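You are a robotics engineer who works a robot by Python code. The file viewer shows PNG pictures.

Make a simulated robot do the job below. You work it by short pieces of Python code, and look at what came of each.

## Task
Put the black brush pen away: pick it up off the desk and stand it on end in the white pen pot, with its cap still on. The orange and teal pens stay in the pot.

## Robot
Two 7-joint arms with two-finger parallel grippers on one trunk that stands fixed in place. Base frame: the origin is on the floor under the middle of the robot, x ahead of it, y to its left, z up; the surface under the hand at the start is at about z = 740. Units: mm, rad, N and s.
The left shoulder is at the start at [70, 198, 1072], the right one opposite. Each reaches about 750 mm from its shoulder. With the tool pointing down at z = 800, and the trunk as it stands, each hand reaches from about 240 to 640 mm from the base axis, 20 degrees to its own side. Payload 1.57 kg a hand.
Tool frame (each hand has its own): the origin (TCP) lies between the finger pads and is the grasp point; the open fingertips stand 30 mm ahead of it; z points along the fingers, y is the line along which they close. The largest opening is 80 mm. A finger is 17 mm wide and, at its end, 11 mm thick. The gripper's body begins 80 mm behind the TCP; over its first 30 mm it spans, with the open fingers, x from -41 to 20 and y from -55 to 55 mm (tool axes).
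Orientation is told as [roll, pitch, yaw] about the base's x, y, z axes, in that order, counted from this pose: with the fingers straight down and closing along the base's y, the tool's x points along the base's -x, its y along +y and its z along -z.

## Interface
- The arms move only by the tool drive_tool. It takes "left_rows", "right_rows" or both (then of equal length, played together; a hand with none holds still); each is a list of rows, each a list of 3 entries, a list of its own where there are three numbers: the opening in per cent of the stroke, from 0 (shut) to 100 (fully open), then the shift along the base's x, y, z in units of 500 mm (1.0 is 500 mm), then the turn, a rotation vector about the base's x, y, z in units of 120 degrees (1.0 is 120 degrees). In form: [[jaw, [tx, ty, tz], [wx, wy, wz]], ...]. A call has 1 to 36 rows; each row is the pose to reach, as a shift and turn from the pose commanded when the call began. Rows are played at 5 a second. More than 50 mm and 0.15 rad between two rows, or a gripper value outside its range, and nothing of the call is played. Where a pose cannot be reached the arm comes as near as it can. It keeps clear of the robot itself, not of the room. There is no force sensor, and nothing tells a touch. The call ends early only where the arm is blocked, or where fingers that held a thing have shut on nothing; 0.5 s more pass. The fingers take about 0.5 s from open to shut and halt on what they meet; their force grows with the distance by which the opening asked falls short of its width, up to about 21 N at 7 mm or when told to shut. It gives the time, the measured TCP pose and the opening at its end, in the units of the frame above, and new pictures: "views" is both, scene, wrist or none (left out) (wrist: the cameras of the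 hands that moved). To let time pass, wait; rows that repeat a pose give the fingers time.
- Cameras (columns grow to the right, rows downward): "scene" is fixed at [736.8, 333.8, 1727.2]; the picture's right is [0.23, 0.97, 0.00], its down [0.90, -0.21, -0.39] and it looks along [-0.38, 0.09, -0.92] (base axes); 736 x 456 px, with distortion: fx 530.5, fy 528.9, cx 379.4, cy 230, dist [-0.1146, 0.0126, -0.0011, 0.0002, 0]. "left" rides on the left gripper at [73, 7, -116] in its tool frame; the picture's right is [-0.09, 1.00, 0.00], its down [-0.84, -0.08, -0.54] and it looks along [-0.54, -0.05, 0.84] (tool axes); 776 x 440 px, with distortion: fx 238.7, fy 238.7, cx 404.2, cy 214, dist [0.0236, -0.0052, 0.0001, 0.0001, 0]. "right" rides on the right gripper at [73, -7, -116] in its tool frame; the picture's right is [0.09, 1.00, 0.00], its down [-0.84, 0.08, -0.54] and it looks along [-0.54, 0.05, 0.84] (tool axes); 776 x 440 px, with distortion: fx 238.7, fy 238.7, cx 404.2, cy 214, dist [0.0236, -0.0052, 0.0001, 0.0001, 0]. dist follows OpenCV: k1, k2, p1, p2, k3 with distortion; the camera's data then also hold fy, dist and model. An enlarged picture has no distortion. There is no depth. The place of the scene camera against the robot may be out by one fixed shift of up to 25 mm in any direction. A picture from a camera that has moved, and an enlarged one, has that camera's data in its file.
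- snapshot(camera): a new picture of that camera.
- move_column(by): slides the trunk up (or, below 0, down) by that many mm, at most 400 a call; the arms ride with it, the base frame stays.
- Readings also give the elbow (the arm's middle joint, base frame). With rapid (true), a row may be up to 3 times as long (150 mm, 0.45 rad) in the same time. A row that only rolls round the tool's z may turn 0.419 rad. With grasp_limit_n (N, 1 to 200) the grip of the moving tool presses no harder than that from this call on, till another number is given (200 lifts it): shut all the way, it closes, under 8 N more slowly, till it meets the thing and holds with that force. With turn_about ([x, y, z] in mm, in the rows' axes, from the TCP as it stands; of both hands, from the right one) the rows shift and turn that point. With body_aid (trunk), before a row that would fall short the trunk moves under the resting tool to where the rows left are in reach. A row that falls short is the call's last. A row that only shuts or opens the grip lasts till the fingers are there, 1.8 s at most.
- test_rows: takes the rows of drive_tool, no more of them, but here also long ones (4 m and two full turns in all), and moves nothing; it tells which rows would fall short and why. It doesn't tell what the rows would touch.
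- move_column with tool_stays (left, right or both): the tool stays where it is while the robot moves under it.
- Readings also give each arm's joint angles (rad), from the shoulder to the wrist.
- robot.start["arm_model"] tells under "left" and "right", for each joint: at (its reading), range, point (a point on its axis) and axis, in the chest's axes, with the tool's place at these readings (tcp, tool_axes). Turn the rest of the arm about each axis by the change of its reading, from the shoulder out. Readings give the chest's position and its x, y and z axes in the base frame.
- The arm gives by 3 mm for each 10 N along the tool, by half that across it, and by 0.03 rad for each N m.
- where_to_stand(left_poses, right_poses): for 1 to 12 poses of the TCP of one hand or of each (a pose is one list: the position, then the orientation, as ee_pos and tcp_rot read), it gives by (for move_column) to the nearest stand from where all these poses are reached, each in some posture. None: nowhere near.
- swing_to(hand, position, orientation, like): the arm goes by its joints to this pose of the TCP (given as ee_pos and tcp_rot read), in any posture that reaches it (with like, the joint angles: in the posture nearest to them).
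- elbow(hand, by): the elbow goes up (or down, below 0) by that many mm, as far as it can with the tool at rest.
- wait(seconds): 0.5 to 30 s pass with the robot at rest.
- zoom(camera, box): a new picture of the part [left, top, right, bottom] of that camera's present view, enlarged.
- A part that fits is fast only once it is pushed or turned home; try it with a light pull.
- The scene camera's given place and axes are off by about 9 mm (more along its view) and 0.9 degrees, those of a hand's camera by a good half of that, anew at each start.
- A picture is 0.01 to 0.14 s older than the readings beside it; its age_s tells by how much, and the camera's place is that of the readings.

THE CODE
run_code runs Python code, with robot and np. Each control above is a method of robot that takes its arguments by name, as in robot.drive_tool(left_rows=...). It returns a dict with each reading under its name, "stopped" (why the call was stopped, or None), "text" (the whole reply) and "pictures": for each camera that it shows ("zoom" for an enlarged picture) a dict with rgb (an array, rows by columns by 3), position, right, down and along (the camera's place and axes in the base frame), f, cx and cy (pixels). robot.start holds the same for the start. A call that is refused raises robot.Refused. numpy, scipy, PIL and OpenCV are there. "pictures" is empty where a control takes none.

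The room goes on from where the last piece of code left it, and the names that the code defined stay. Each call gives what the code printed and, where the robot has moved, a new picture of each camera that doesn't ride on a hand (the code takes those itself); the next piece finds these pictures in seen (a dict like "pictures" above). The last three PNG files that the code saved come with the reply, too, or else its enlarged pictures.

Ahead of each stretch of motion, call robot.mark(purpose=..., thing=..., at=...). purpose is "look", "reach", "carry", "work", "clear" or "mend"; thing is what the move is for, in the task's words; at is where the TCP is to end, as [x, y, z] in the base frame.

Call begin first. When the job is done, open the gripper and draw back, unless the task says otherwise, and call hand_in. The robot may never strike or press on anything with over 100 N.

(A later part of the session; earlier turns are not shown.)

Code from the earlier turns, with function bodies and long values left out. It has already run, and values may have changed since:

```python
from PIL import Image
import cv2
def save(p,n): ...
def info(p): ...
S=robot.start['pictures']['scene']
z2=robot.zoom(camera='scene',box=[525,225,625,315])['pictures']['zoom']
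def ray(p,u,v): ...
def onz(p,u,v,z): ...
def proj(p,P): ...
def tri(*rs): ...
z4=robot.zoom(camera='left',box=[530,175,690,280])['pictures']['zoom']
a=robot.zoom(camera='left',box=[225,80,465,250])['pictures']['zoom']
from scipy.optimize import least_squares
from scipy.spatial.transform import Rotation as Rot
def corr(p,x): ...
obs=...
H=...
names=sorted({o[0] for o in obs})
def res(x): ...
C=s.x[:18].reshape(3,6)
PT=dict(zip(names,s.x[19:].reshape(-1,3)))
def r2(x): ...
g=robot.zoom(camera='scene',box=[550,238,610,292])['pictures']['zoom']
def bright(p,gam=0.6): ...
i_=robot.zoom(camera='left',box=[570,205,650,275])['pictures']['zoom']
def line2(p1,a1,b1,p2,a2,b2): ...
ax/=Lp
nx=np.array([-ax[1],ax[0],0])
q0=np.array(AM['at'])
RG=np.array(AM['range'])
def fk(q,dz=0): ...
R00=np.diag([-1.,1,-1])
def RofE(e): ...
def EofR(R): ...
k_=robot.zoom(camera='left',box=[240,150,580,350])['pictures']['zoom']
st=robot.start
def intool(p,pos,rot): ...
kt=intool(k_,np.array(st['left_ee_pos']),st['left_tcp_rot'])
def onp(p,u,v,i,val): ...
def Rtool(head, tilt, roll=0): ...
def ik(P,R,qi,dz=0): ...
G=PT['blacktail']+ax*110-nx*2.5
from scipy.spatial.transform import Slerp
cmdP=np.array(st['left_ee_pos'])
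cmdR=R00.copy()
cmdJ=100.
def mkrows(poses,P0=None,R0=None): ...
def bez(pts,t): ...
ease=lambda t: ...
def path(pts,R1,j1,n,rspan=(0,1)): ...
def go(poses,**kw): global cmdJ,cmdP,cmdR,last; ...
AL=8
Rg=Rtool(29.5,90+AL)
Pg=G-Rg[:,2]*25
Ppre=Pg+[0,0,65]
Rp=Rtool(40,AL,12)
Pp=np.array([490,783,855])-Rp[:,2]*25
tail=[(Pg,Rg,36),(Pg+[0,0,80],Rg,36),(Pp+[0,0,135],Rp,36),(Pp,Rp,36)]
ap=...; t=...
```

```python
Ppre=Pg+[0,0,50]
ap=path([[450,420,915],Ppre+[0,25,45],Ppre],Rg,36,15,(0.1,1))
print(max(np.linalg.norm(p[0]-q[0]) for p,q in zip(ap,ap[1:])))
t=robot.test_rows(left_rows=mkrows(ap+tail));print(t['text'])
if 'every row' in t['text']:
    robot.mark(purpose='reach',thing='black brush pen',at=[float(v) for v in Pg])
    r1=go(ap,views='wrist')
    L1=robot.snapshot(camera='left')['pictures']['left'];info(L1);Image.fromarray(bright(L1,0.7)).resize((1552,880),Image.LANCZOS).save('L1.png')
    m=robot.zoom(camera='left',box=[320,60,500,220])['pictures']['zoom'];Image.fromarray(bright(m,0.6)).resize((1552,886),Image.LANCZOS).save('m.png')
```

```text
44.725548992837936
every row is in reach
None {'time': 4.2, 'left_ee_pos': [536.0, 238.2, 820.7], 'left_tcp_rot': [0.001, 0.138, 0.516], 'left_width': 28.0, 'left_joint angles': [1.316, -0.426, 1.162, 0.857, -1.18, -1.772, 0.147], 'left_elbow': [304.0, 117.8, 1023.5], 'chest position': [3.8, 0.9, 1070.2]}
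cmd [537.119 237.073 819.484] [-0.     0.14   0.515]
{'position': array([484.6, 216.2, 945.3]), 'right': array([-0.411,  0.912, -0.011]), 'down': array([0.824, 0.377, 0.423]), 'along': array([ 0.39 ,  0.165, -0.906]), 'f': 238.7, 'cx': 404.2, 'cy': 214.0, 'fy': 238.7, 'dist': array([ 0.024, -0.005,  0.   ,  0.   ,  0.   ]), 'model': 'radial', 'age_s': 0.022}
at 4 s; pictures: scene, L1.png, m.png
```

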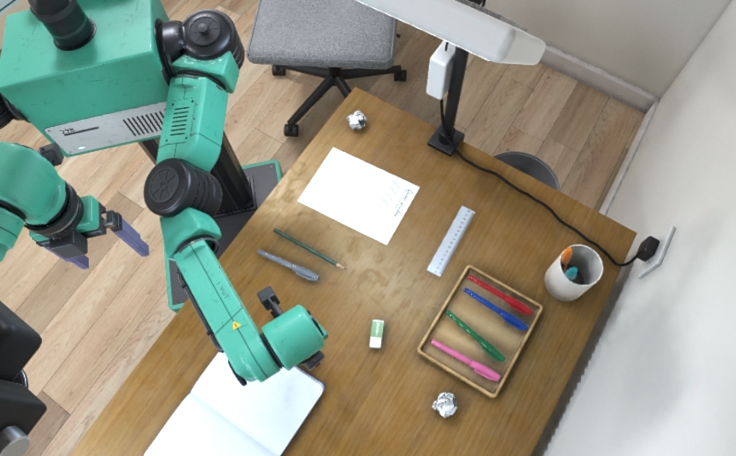

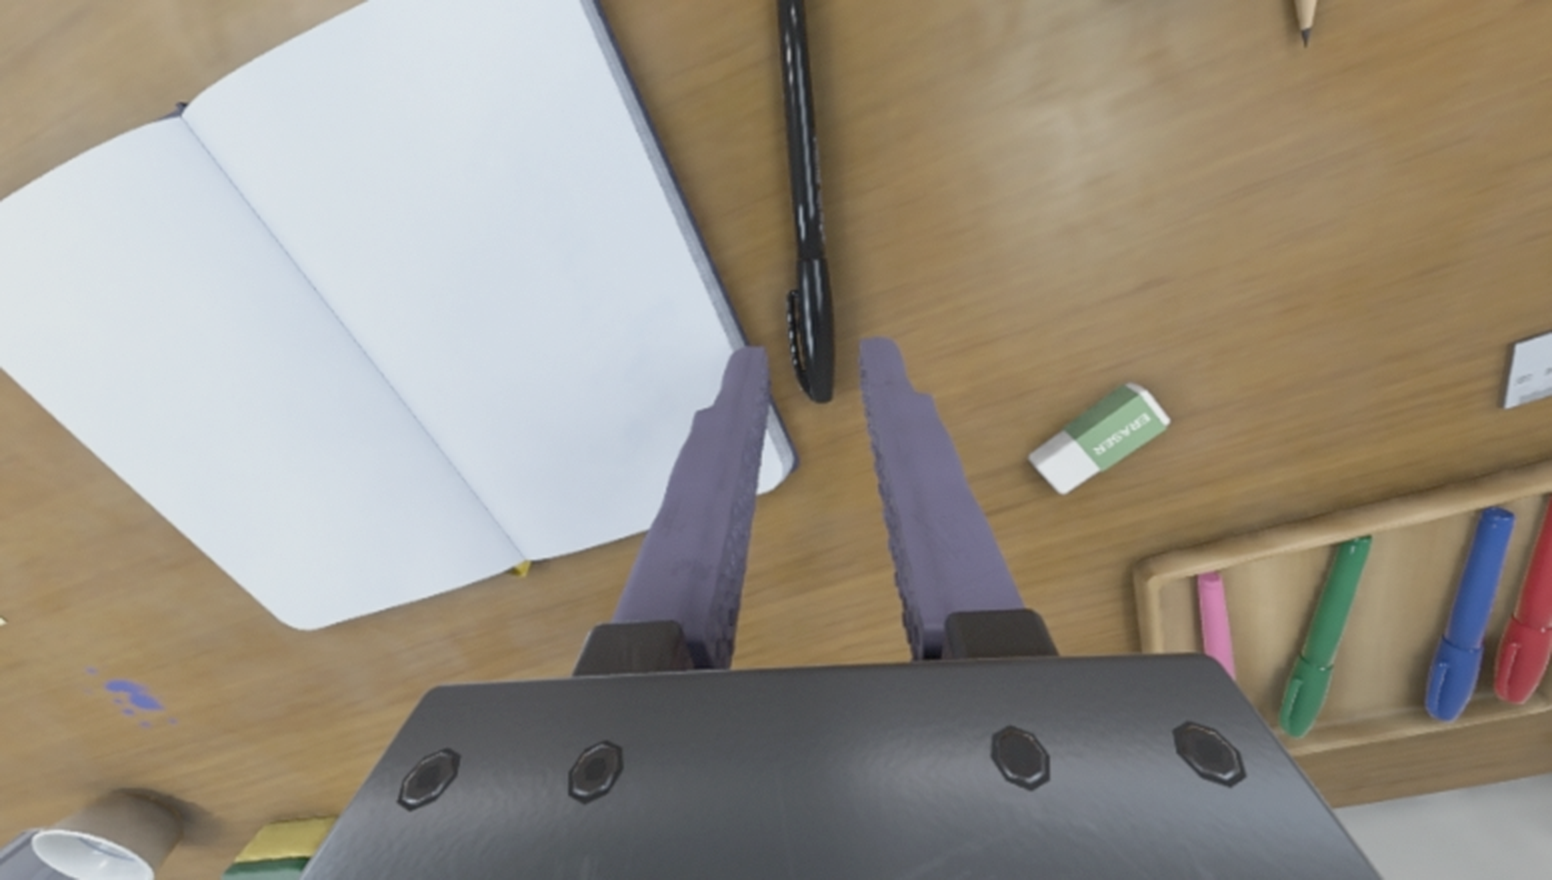

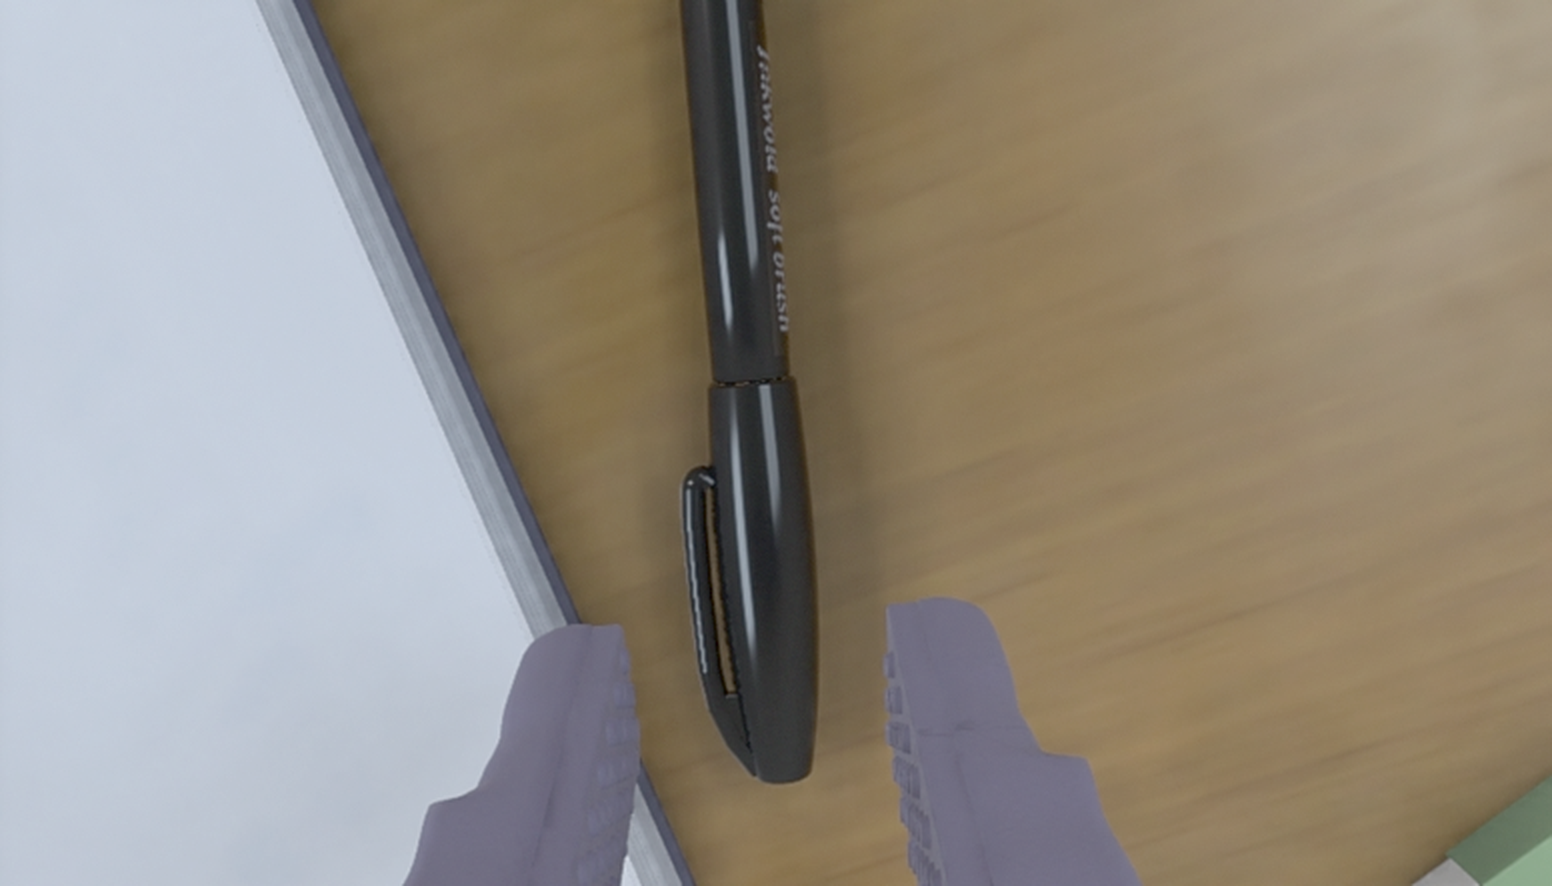

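```python
n1=robot.zoom(camera='left',box=[480,0,776,260])['pictures']['zoom'];Image.fromarray(bright(n1,0.7)).resize((1552,886),Image.LANCZOS).save('n1.png')
def cr(p,u,v): return np.array([(u-p['cx'])/p['f'],(v-p['cy'])/p['f'],1])
H2=lambda u,v:((u+.5)/2-.5,(v+.5)/2-.5)
A0,B0=cr(k_,*H2(470,118)),cr(k_,*H2(1057,73));A1,B1=cr(m,*H2(622,625)),cr(m,*H2(887,605))
d0,d1=np.linalg.norm(B0-A0),np.linalg.norm(B1-A1)
print(d0,d1,80/d0,28/d1,(79.8-28)/(d0-d1),(A0+B0)/2,(A1+B1)/2)
Rc=np.array([[-0.09,1,0],[-0.84,-0.08,-0.54],[-0.54,-0.05,0.84]]); print(Rc@(np.array([8.5,0,30])-[73,7,-116]))
print(tri(ray(a,397,213),ray(L1,652.7,23)),tri(ray(a,631,246),ray(L1,755,172)),tri(ray(a,662,270),ray(L1,751,204)))
```

```text
0.5542481128061532 0.19960466074685762 144.33968858271925 140.2772855865832 146.06219203883444 [ 0.011 -0.178  1.   ] [ 0.008 -0.178  1.   ]
[ -1.195 -24.1   157.82 ]
(array([378.134, 341.702, 748.15 ]), [0.5, 0.5]) (array([416.53 , 495.492, 747.153]), [0.5, 0.5]) (array([436.571, 516.837, 748.339]), [1.0, 1.0])
at 4 s; pictures: n1.png
```

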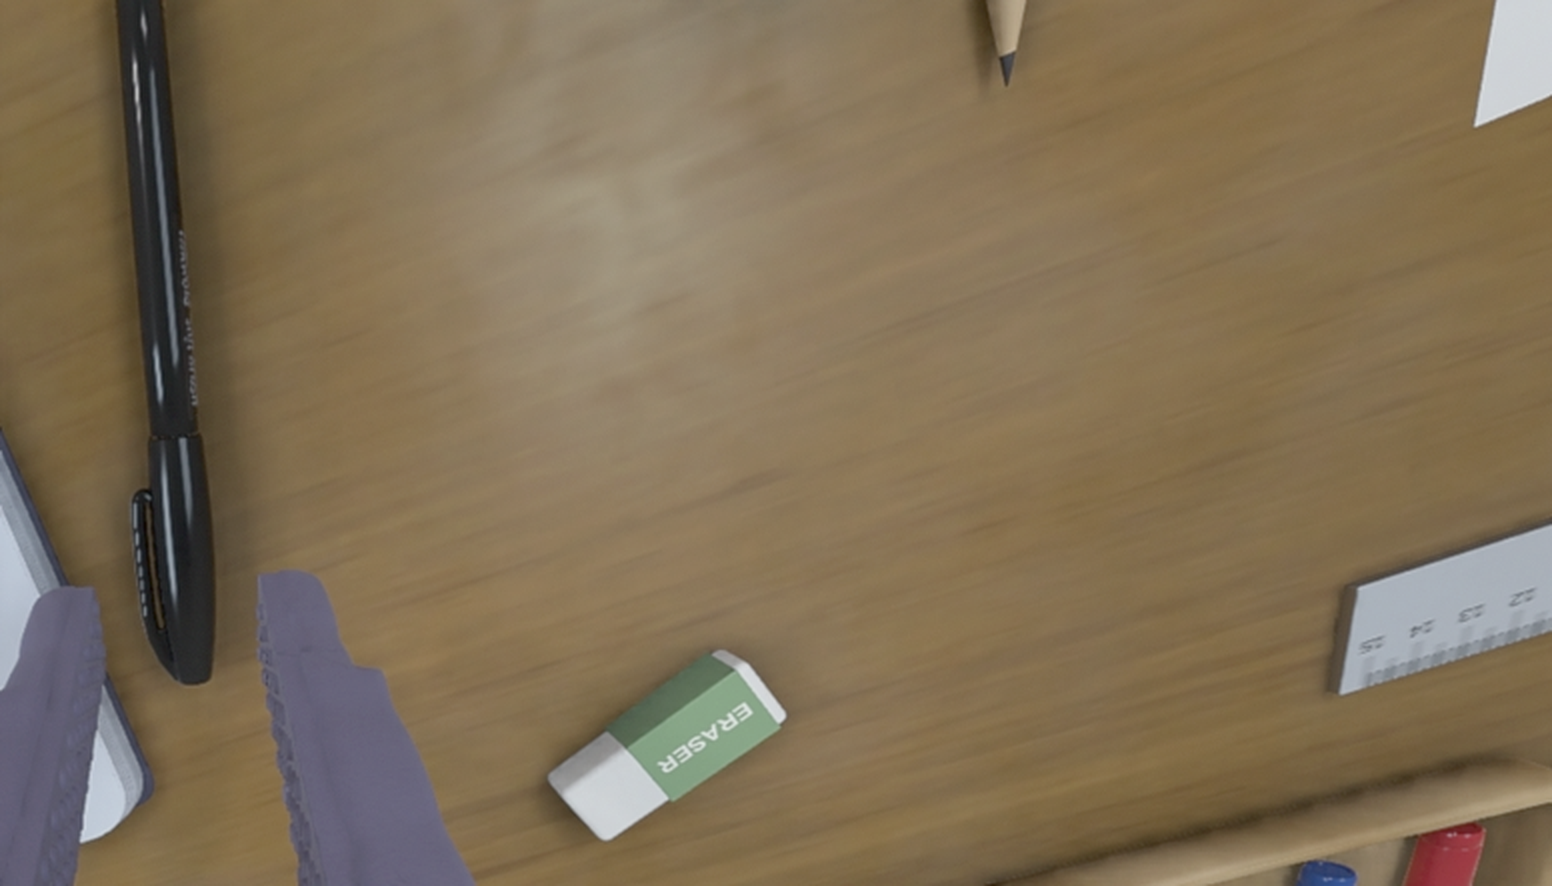

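```python
def corr2(p,x):
    M=np.c_[p['right'],p['down'],p['along']]; q=dict(p)
    q['position']=np.array(p['position'])+M@x[:3]; M2=M@Rot.from_rotvec(x[3:6]).as_matrix()
    q['right'],q['down'],q['along']=M2.T; return q
obs+=[('penciltip',0,n1,H2(1007,86)),('paper',0,n1,H2(1475,127)),('ruler1',0,n1,H2(1357,588)),('ruler2',0,n1,H2(1339,694)),('capstart',0,m,H2(752,383)),('capend',0,m,H2(783,771))]
tipc=np.array([0.0095,-0.178,1])*145.5
def BA():
    global names,C,ZD,PT
    names=sorted({o[0] for o in obs})
    P0=np.array([tri(*[ray(o[2],*o[3]) for o in obs if o[0]==n])[0] for n in names])
    def res(x):
        r=[];C=x[:18].reshape(3,6);zd=x[18];P=x[19:].reshape(-1,3)
        for n,ci,p,uv in obs:
            r+=list((proj(corr2(p,C[ci]),P[names.index(n)])-uv)/max(1.2,p['f']/600))
        for i,(sp,sr) in enumerate([([3,3,6],.006),([3,3,6],.006),([12,12,15],.01)]):
            r+=list(C[i,:3]/sp)+list(C[i,3:]/sr)
        for n,h in H.items(): r.append((P[names.index(n),2]-zd-h)/1.0)
        r+=list((C[0,:3]+Rot.from_rotvec(C[0,3:]).apply(tipc)-Rc@(np.array([8,0,29.5])-[73,7,-116]))/1.2)
        return np.array(r)
    s=least_squares(res,np.r_[np.zeros(18),735,P0.ravel()],x_scale='jac')
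    C=s.x[:18].reshape(3,6);ZD=s.x[18];print(C,ZD,s.cost,np.sqrt(np.diag(np.linalg.inv(s.jac.T@s.jac)))[18])
    PT=dict(zip(names,s.x[19:].reshape(-1,3)))
BA()
for n in ('blacktail','capstart','capend','orange','teal'): print(n,PT[n])
mc=corr2(m,C[0]);Mc=np.c_[mc['right'],mc['down'],mc['along']]
ax=PT['capend']-PT['blacktail'];Lp=np.linalg.norm(ax);ax/=Lp;nx=np.array([-ax[1],ax[0],0]);print(Lp,np.degrees(np.arctan2(ax[1],ax[0])))
def sl_(P): q=P-PT['blacktail'];return np.array([q[:2]@ax[:2],q@nx,P[2]-ZD])
for nm,v in(('tip-',A1),('tip+',B1)): print(nm,sl_(mc['position']+Mc@v*145.5))
print('outer-',sl_(mc['position']+Mc@cr(m,*H2(515,660))*141))
for uv in [(683,490),(690,590),(705,690),(818,610),(816,700),(710,388),(795,378),(680,2),(762,2)]: print('pen',sl_(onz(mc,*H2(*uv),ZD+7)))
for uv in [(400,205),(500,438),(578,620),(690,880)]: print('book',sl_(onz(mc,*H2(*uv),ZD+2)))
print('TCP',sl_(np.array(r1['left_ee_pos'])))
```

```text
[[-1.752  1.707 11.698 -0.002  0.001 -0.01 ]
 [ 2.561 -1.566 -1.385  0.004  0.003 -0.002]
 [ 0.04  -4.636  4.609  0.003 -0.012 -0.006]] 738.7517719888334 10.964165382726435 1.3088389988586435
blacktail [439.173 183.755 743.721]
capstart [509.313 223.704 745.335]
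capend [558.206 251.634 746.077]
orange [486.336 720.029 878.394]
teal [522.968 716.262 879.156]
137.04752535580135 29.69427835151158
tip- [ 99.727 -15.467  54.647]
tip+ [100.23   13.535  53.311]
outer- [100.931 -26.441  60.774]
pen [ 93.987 -10.832   7.   ]
pen [108.121 -11.307   7.   ]
pen [123.292 -10.627   7.   ]
pen [112.558   6.889   7.   ]
pen [126.185   5.744   7.   ]
pen [80.84  -5.769  7.   ]
pen [80.528  5.776  7.   ]
pen [36.327 -5.114  7.   ]
pen [37.194  4.783  7.   ]
book [ 55.077 -44.581   2.   ]
book [ 85.525 -36.237   2.   ]
book [112.483 -28.866   2.   ]
book [156.979 -16.608   2.   ]
TCP [111.066  -0.67   81.948]
at 4 s; pictures: none, as the robot has not moved
```

```python
Pg=cmdP+np.array([ax[0],ax[1],0])*1-nx*0.5+[0,0,-50]
robot.mark(purpose='reach',thing='black brush pen',at=[float(v) for v in Pg])
ps=[(P,R,31.5) for P,R,_ in path([Pg],Rg,31.5,6)]
r2_=go(ps)
m2=robot.zoom(camera='left',box=[320,60,500,220])['pictures']['zoom'];Image.fromarray(bright(m2,0.6)).resize((1552,886),Image.LANCZOS).save('m.png')
```

```text
None {'time': 5.8, 'left_ee_pos': [535.6, 238.5, 770.6], 'left_tcp_rot': [0.001, 0.138, 0.516], 'left_width': 24.9, 'left_joint angles': [1.236, -0.394, 1.169, 0.792, -1.141, -1.672, 0.173], 'left_elbow': [301.2, 126.5, 1004.1], 'chest position': [3.4, 0.8, 1070.3]}
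cmd [538.235 237.134 769.484] [-0.     0.14   0.515]
at 6 s; pictures: scene, m.png
```

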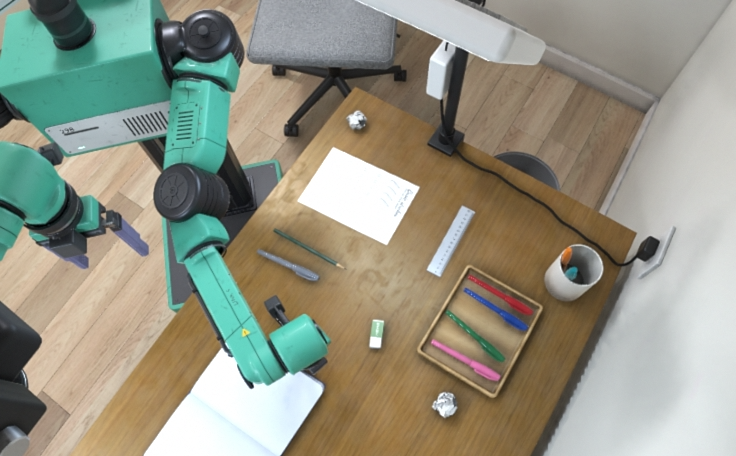

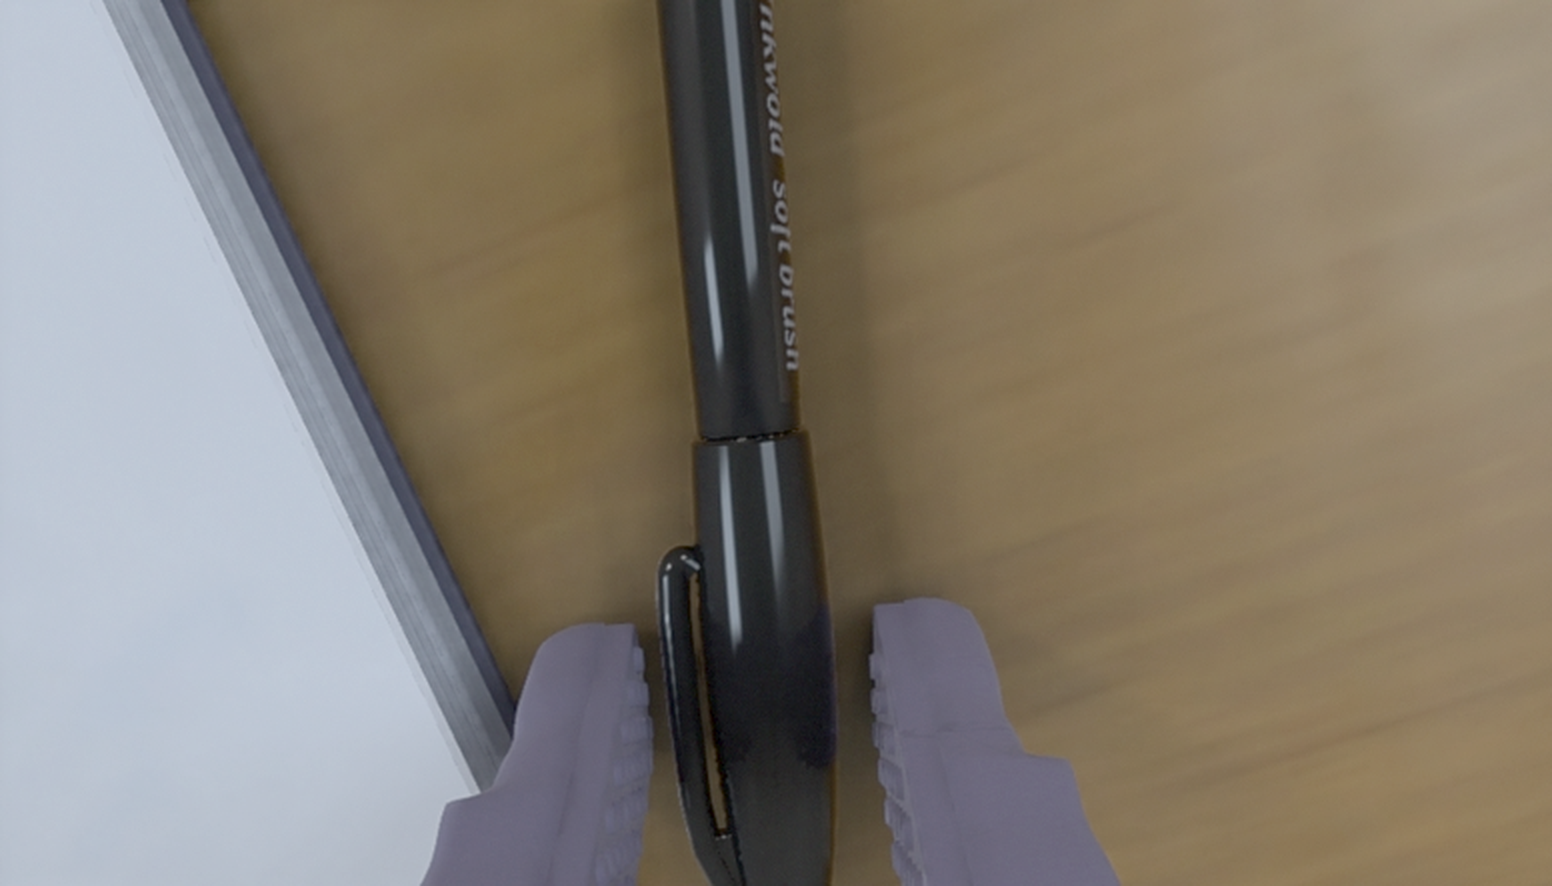

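```python
m2c=corr2(m2,C[0]);M2=np.c_[m2c['right'],m2c['down'],m2c['along']]
def ortho(p,z,s0,s1,l0,l1,st_=0.2):
    ss,ll=np.meshgrid(np.arange(s0,s1,st_),np.arange(l0,l1,st_),indexing='ij')
    P=PT['blacktail'][:2]+ss[...,None]*ax[:2]+ll[...,None]*nx[:2];P=np.dstack([P,np.full(ss.shape,z)])-p['position']
    w=P@p['along'];u=p['cx']+p['f']*(P@p['right'])/w;v=p['cy']+p['f']*(P@p['down'])/w
    return cv2.remap(p['rgb'].astype(np.float32).mean(2),u.astype(np.float32),v.astype(np.float32),cv2.INTER_LINEAR)
def hp(x): return cv2.GaussianBlur(x,(0,0),2)-cv2.GaussianBlur(x,(0,0),10)
for z in np.arange(734,744,1.):
    print(z,round(np.corrcoef(hp(ortho(mc,z,50,110,35,75)).ravel(),hp(ortho(m2c,z,50,110,35,75)).ravel())[0,1],3))
for uv in[(633,625),(874,605)]: print('tip',sl_(m2c['position']+M2@cr(m2,*H2(*uv))*145.5))
for uv in[(693,443),(808,431),(659,580),(666,700),(834,700)]: print('pen',sl_(onz(m2c,*H2(*uv),ZD+7)))
```

```text
734.0 0.899
735.0 0.906
736.0 0.908
737.0 0.905
738.0 0.896
739.0 0.882
740.0 0.863
741.0 0.838
742.0 0.807
743.0 0.773
tip [ 99.147 -13.883   5.039]
tip [99.446 12.507  3.744]
pen [80.326 -5.252  7.   ]
pen [80.141  6.467  7.   ]
pen [ 93.995 -10.292   7.   ]
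pen [107.339 -11.036   7.   ]
pen [108.85    7.437   7.   ]
at 6 s; pictures: none, as the robot has not moved
```

```python
from scipy.optimize import minimize
n2=robot.zoom(camera='left',box=[480,0,776,260])['pictures']['zoom'];n2c=corr2(n2,C[0]);n1c=corr2(n1,C[0])
for pa,pb,reg in((mc,m2c,(52,115,36,78)),(mc,m2c,(50,92,-34,-10)),(mc,m2c,(50,92,12,72)),(n1c,n2c,(20,110,30,170))):
  for z in (733,735,737,739,741):
    Ia=hp(ortho(pa,z,*reg,0.3))[15:-15,15:-15]
    def cst(d):
        Ib=hp(ortho(pb,z,reg[0]+d[0],reg[1]+d[0]+.5,reg[2]+d[1],reg[3]+d[1]+.5,0.3))[15:15+Ia.shape[0],15:15+Ia.shape[1]]
        return -np.corrcoef(Ia.ravel(),Ib.ravel())[0,1]
    o=minimize(cst,[0,0],method='Nelder-Mead',options=dict(initial_simplex=[[0,0],[.5,0],[0,.5]],xatol=.02,fatol=1e-5));print(reg,z,o.x,round(-o.fun,4))
```

```text
(52, 115, 36, 78) 733 [-0.022  0.744] 0.9257
(52, 115, 36, 78) 735 [-0.117  0.624] 0.9246
(52, 115, 36, 78) 737 [-0.193  0.365] 0.9224
(52, 115, 36, 78) 739 [-0.259  0.128] 0.9182
(52, 115, 36, 78) 741 [-0.335 -0.14 ] 0.9105
(50, 92, -34, -10) 733 [-0.273  0.518] 0.9649
(50, 92, -34, -10) 735 [-0.303  0.635] 0.9664
(50, 92, -34, -10) 737 [-0.316  0.661] 0.9679
(50, 92, -34, -10) 739 [-0.351  0.688] 0.9688
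(50, 92, -34, -10) 741 [-0.405  0.862] 0.9684
(50, 92, 12, 72) 733 [-0.127  0.574] 0.9338
(50, 92, 12, 72) 735 [-0.189  0.547] 0.9335
(50, 92, 12, 72) 737 [-0.213  0.378] 0.9324
(50, 92, 12, 72) 739 [-0.244  0.223] 0.93
(50, 92, 12, 72) 741 [-0.284  0.123] 0.9258
(20, 110, 30, 170) 733 [ 0.742 -0.804] 0.1578
(20, 110, 30, 170) 735 [ 2.695 -9.684] 0.1864
(20, 110, 30, 170) 737 [ 2.377 -8.924] 0.1615
(20, 110, 30, 170) 739 [ 0.356 -1.012] 0.1296
(20, 110, 30, 170) 741 [ 0.39  -1.471] 0.1189
at 6 s; pictures: 035_zoom.png
```

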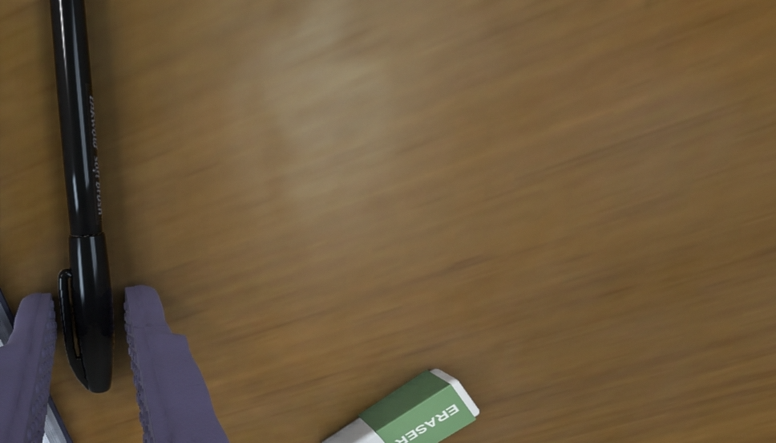

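```python
ac=corr2(k_,C[0])
for pa,p1,p2 in [((623,291),(727,650),(440,369)),((668,298),(787,716),(480,413))]:
    print(tri(ray(ac,*H2(*pa)),ray(n1c,*H2(*p1))),tri(ray(ac,*H2(*pa)),ray(n2c,*p2)),tri(ray(n1c,*H2(*p1)),ray(n2c,*p2)))
print(m['position'],m2['position'],m['along'],m2['along'],m['right'],m2['right'])
L2=robot.snapshot(camera='left')['pictures']['left'];Image.fromarray(bright(L2,0.7)).resize((1552,880),Image.LANCZOS).save('L1.png')
```

```text
(array([497.653, 367.199, 743.128]), [0.2, 0.2]) (array([497.382, 367.119, 743.061]), [0.4, 0.4]) (array([497.332, 368.312, 741.553]), [0.2, 0.2])
(array([503.148, 387.895, 746.463]), [2.1, 2.1]) (array([502.687, 387.876, 747.605]), [2.2, 2.2]) (array([504.339, 385.017, 751.529]), [0.1, 0.1])
[484.6 216.2 945.3] [483.8 216.2 895.7] [ 0.39   0.165 -0.906] [ 0.39   0.165 -0.906] [-0.411  0.912 -0.011] [-0.41   0.912 -0.011]
at 6 s; pictures: L1.png
```

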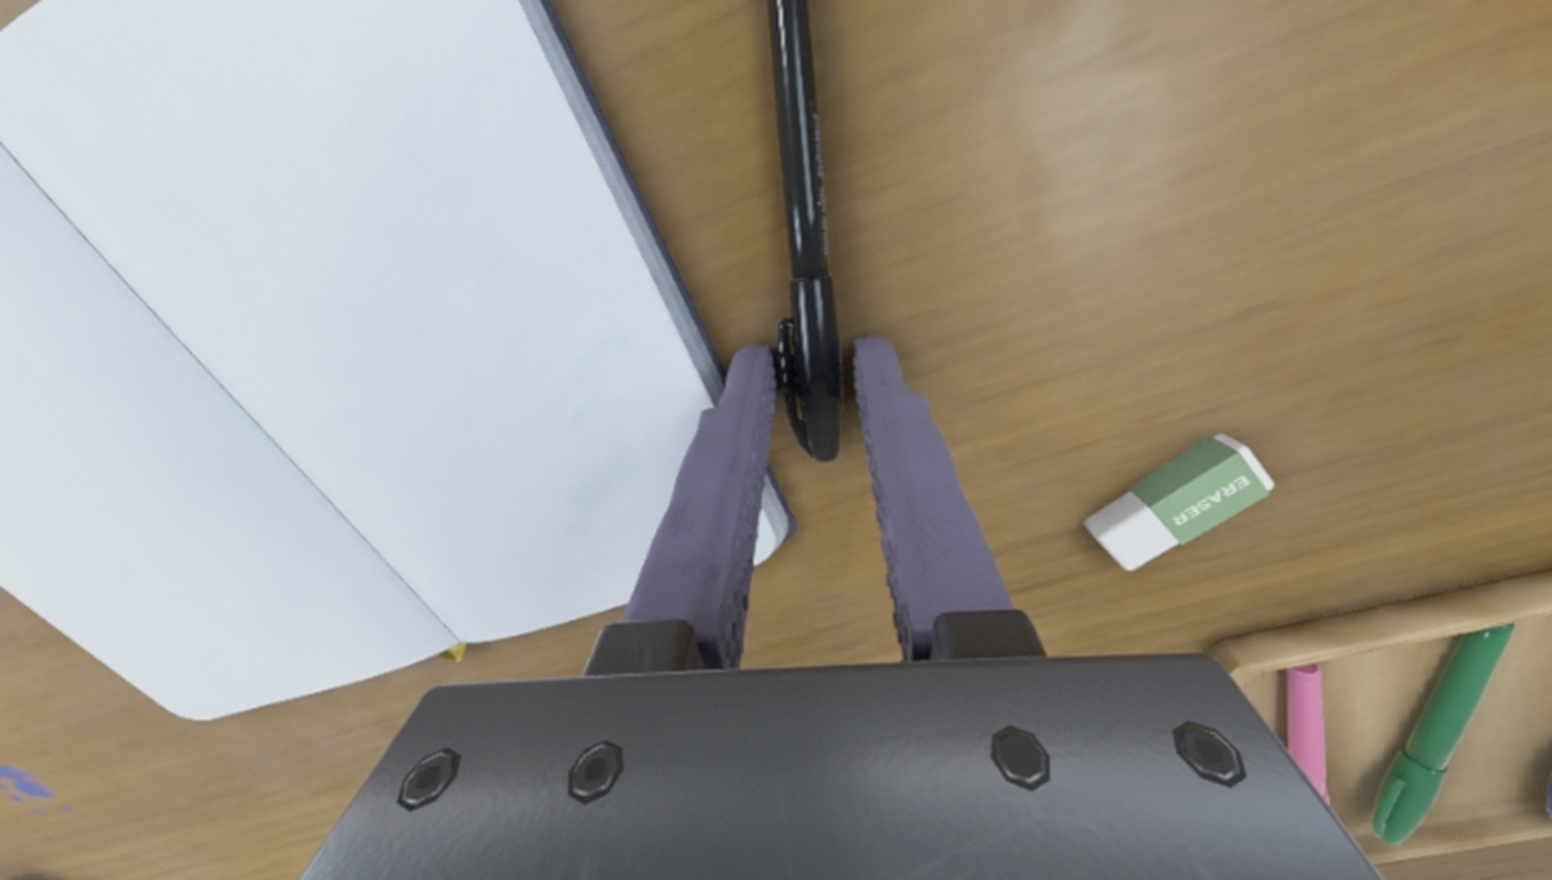

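```python
Pg=cmdP+np.array([ax[0],ax[1],0])*1.5-nx*0.5+[0,0,-1.2]
r3=go([(Pg,Rg,31.5),(Pg,Rg,0)],grasp_limit_n=15)
m3=robot.zoom(camera='left',box=[320,80,500,240])['pictures']['zoom'];Image.fromarray(bright(m3,0.6)).resize((1552,886),Image.LANCZOS).save('m.png')
```

```text
None {'time': 7.1, 'left_ee_pos': [537.4, 237.7, 771.1], 'left_tcp_rot': [-0.004, 0.139, 0.512], 'left_width': 17.5, 'left_joint angles': [1.241, -0.38, 1.169, 0.77, -1.136, -1.669, 0.178], 'left_elbow': [303.6, 129.4, 1002.1], 'chest position': [2.6, -0.7, 1071.5]}
cmd [539.786 237.443 768.284] [-0.     0.14   0.515]
at 7 s; pictures: scene, m.png
```

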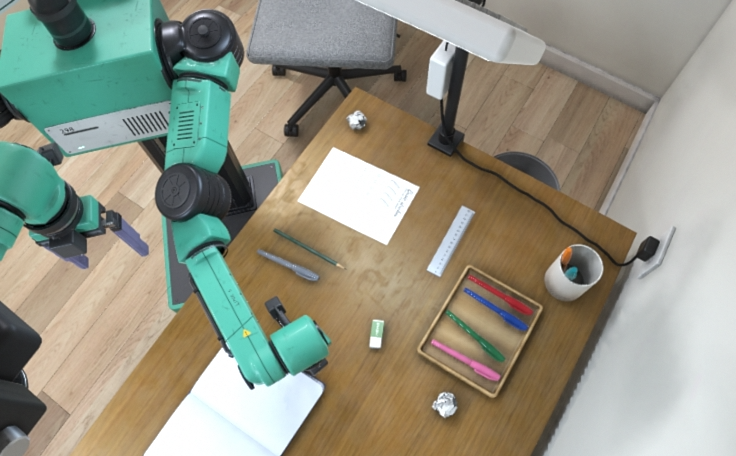

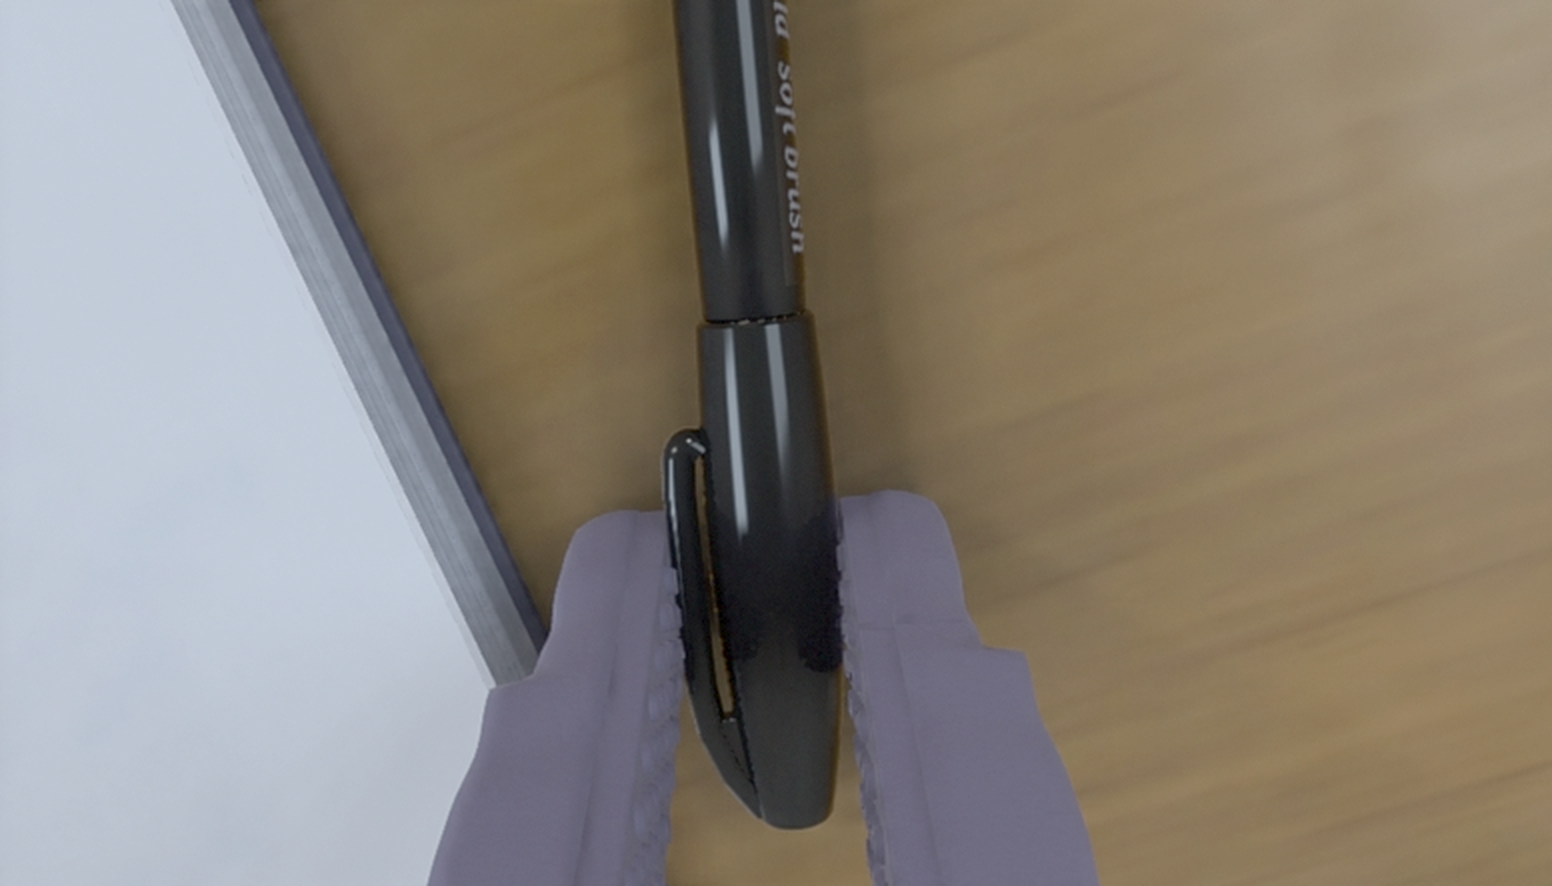

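```python
z2c=corr2(z2,C[2]);z4c=corr2(z4,C[0]);s2=least_squares(r2,[515,760,835,39]);print(s2.x,np.abs(s2.fun).max());POT=s2.x[:3].copy()
gc=corr2(g,C[2]); ic=corr2(i_,C[0])
do=line2(gc,(270.5,95),(217,268),ic,(438,254),(335,148)); dt=line2(gc,(318.5,263),(262,309),ic,(361,378),(268,228))
print(PT['orange']-POT,PT['orange']+do*137-POT,PT['teal']-POT,PT['teal']+dt*137-POT)
# pen in the tool frame
Pm=np.array(r3['left_ee_pos']);Rm=RofE(r3['left_tcp_rot'])
tailT=Rm.T@(PT['blacktail']-Pm);topT=Rm.T@(PT['capend']-Pm);tailT[1]=topT[1]=2.2;print(tailT,topT)
Rp=Rtool(32,AL+0.9-6.5,12);up=Rp@(topT-tailT)/137;print('up',up)
Tl=np.r_[POT[:2]+[-1,9],ZD+5+9]
Pp=Tl-Rp@tailT;print('Pp',Pp,'rim crossing',Tl+up*(POT[2]-Tl[2])/up[2]-POT)
Rh=Rtool(38,4,4);Th=np.r_[POT[:2]+[-10,14],897];Ph=Th-Rh@tailT;print('Ph',Ph)
lift=[(Pg+[0,0,z],Rg,0) for z in (6,20,38,50)]
sv=(cmdP,cmdR);cmdP=lift[-1][0]
car=path([cmdP+[-10,130,130],Ph+[10,-230,20],Ph],Rh,0,24,(0.05,0.95));cmdP,cmdR=sv
print(max(np.linalg.norm(p[0]-q[0]) for p,q in zip(car,car[1:])),max(Rot.from_matrix(p[1]@q[1].T).magnitude() for p,q in zip(car,car[1:])))
print(robot.test_rows(left_rows=mkrows(lift+car+[(Pp+up*95,Rp,0),(Pp,Rp,0)]))['text'])
im=seen['scene']['rgb'].copy();Sc=corr2(S,C[2]);q=np.array(r3['left_joint angles'])
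for P,R,_ in car[1::2]+[(Pp+up*95,Rp,0),(Pp,Rp,0)]:
    q,e_=ik(P,R,q);w=P-R[:,2]*210;print(P.round(),'tail',(P+R@tailT).round(),'wrist',w.round(),q.round(2),round(e_,1))
    cv2.circle(im,tuple(int(v) for v in proj(Sc,w)),int(80*530/((w-Sc['position'])@Sc['along'])),(255,0,0),1)
Image.fromarray(im).save('plan.png')
```

```text
[507.758 750.313 836.553  39.914] 1.3500125160241083
[-21.422 -30.284  41.841] [ -9.854  -6.086 -92.508] [ 15.21  -34.051  42.603] [  0.698 -14.302 -92.187]
[107.186   2.2    42.637] [-28.191   2.2    21.315]
up [-0.206  0.113  0.972]
Pp [463.702 756.15  859.746] rim crossing [-18.792  18.764   0.   ]
Ph [ 466.875  746.888 1006.791]
35.61631279495485 0.11973803351146024
every row is in reach
[539. 244. 825.] tail [441. 191. 797.] wrist [ 564.  258. 1033.] [ 1.33 -0.38  1.15  0.79 -1.16 -1.77  0.17] 0.0
[537. 264. 844.] tail [441. 211. 809.] wrist [ 551.  271. 1053.] [ 1.34 -0.4   1.13  0.9  -1.18 -1.77  0.1 ] 0.0
[533. 296. 872.] tail [442. 245. 824.] wrist [ 524.  289. 1082.] [ 1.25 -0.4   0.93  1.1  -1.06 -1.81  0.01] 0.0
[526. 340. 905.] tail [444. 292. 839.] wrist [ 486.  313. 1110.] [ 1.22 -0.4   0.86  1.31 -1.05 -1.76 -0.11] 0.0
[515. 393. 939.] tail [448. 352. 855.] wrist [ 440.  342. 1129.] [ 1.2  -0.38  0.83  1.5  -1.   -1.67 -0.25] 0.0
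[503. 455. 969.] tail [456. 424. 868.] wrist [ 394.  379. 1132.] [ 1.18 -0.31  0.84  1.65 -0.88 -1.54 -0.39] 0.0
[491. 521. 991.] tail [466. 503. 880.] wrist [ 355.  425. 1119.] [ 1.17 -0.2   0.9   1.73 -0.68 -1.4  -0.52] 0.0
[ 481.  589. 1004.] tail [476. 583. 889.] wrist [ 328.  476. 1093.] [ 1.15 -0.06  1.    1.72 -0.43 -1.25 -0.65] 0.0
[ 474.  651. 1009.] tail [487. 656. 895.] wrist [ 312.  529. 1064.] [ 1.14  0.11  1.09  1.61 -0.17 -1.11 -0.77] 0.0
[ 469.  702. 1009.] tail [494. 715. 898.] wrist [ 305.  575. 1038.] [ 1.12  0.26  1.15  1.44  0.05 -0.99 -0.88] 0.0
[ 467.  735. 1008.] tail [498. 752. 898.] wrist [ 302.  606. 1024.] [ 1.12  0.39  1.18  1.28  0.19 -0.9  -0.95] 0.0
[ 467.  747. 1007.] tail [498. 764. 897.] wrist [ 302.  618. 1021.] [ 1.12  0.44  1.18  1.21  0.21 -0.88 -0.97] 0.0
[444. 767. 952.] tail [487. 770. 845.] wrist [266. 656. 961.] [ 1.04  0.6   1.35  1.02  0.48 -0.97 -1.11] 0.0
[464. 756. 860.] tail [507. 759. 753.] wrist [286. 645. 869.] [ 0.91  0.66  1.47  0.73  0.73 -0.82 -1.41] 0.0
at 7 s; pictures: scene, plan.png
```

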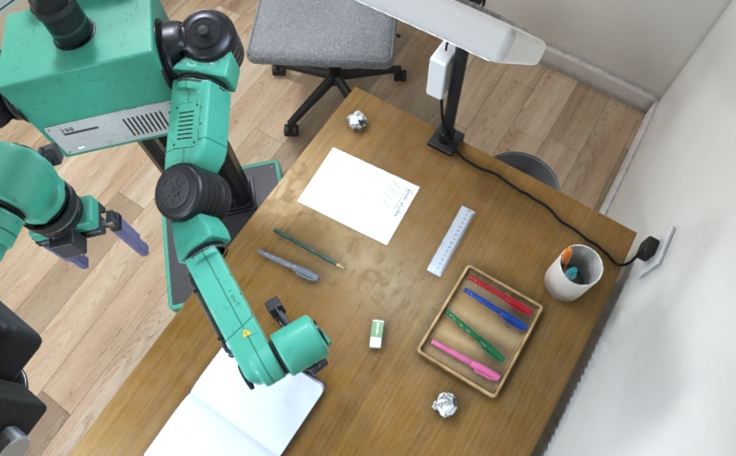

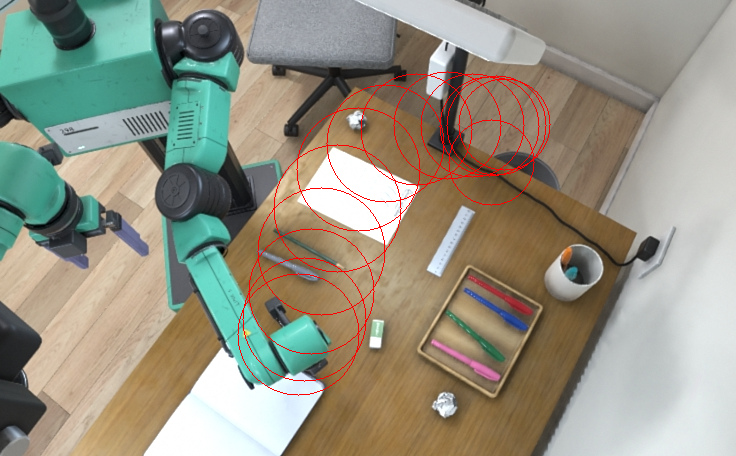

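```python
robot.mark(purpose='carry',thing='black brush pen',at=[float(v) for v in Pp])
r4=go(lift)
m4=robot.zoom(camera='left',box=[320,80,500,240])['pictures']['zoom'];Image.fromarray(bright(m4,0.6)).resize((1552,886),Image.LANCZOS).save('m.png')
```

```text
None {'time': 8.3, 'left_ee_pos': [536.9, 237.4, 820.5], 'left_tcp_rot': [-0.004, 0.139, 0.512], 'left_width': 17.5, 'left_joint angles': [1.309, -0.414, 1.138, 0.845, -1.15, -1.778, 0.15], 'left_elbow': [304.4, 120.4, 1020.2], 'chest position': [2.8, -0.3, 1071.5]}
cmd [539.786 237.443 818.284] [-0.     0.14   0.515]
at 8 s; pictures: scene, m.png
```

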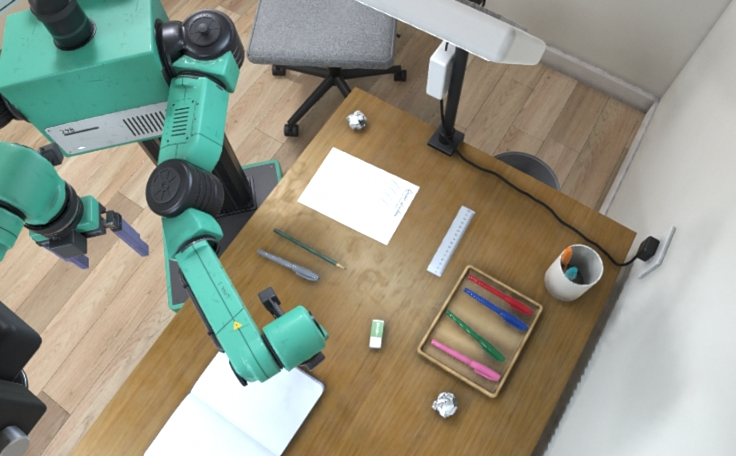

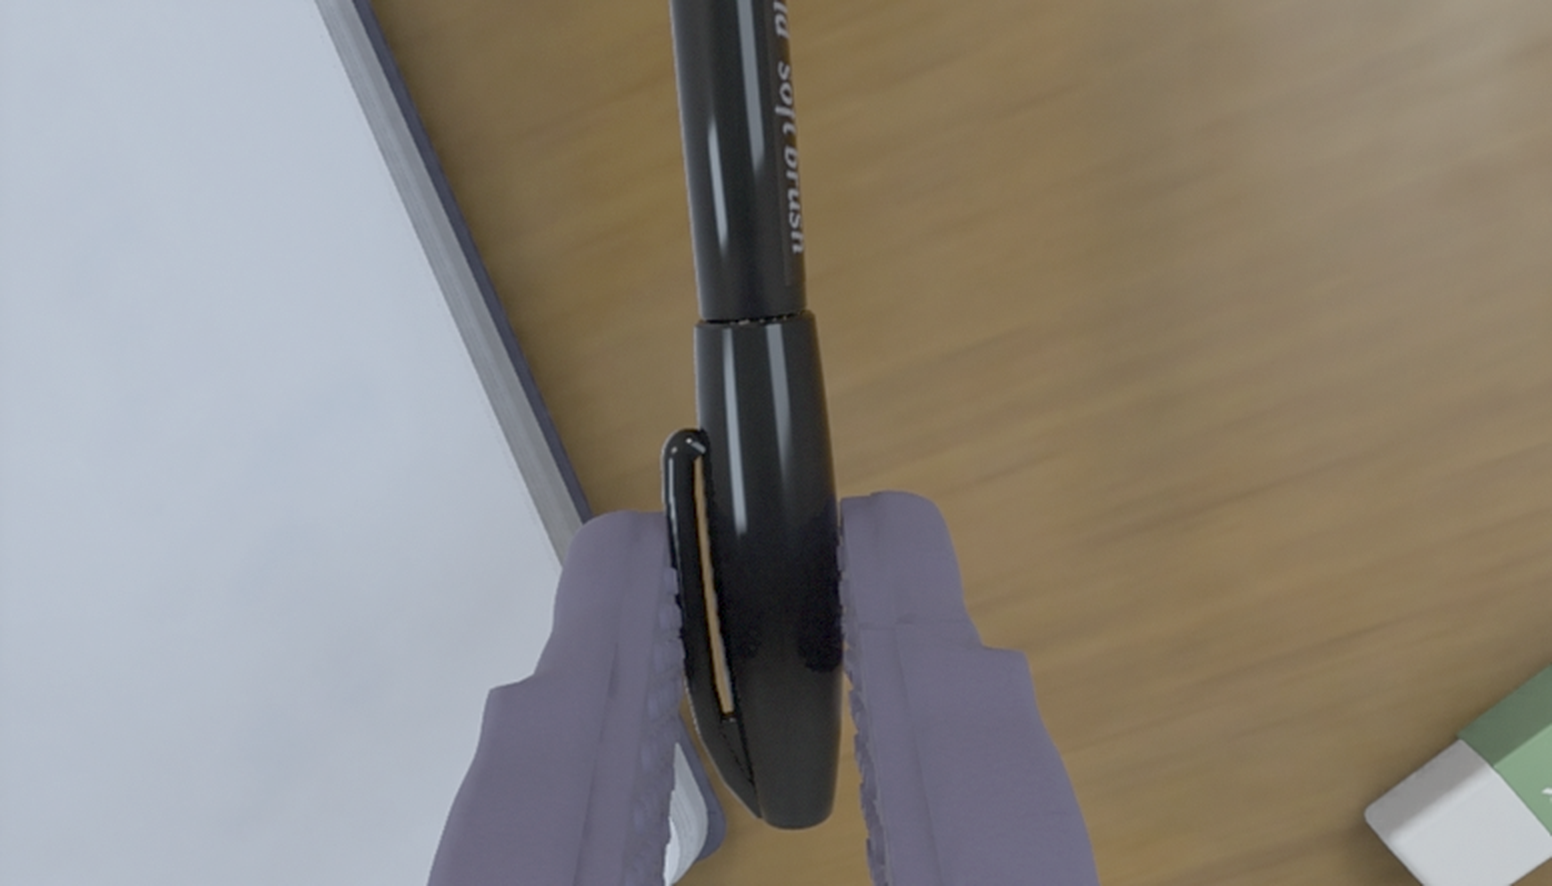

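```python
r5=go(car)
L5=robot.snapshot(camera='left')['pictures']['left'];Image.fromarray(bright(L5,0.8)).resize((1552,880),Image.LANCZOS).save('L1.png')
s5=robot.zoom(camera='scene',box=[520,160,690,305])['pictures']['zoom'];Image.fromarray(bright(s5,0.8)).resize((1472,908),Image.LANCZOS).save('s.png')
```

```text
None {'time': 14.3, 'left_ee_pos': [464.3, 748.8, 1006.3], 'left_tcp_rot': [-0.765, -1.471, 1.431], 'left_width': 17.5, 'left_joint angles': [0.911, 0.49, 1.031, 1.262, 0.342, -0.848, -0.763], 'left_elbow': [244.4, 338.1, 958.2], 'chest position': [2.9, 1.1, 1071.1]}
cmd [ 466.875  746.888 1006.791] [-0.784 -1.472  1.45 ]
at 14 s; pictures: scene, L1.png, s.png
```

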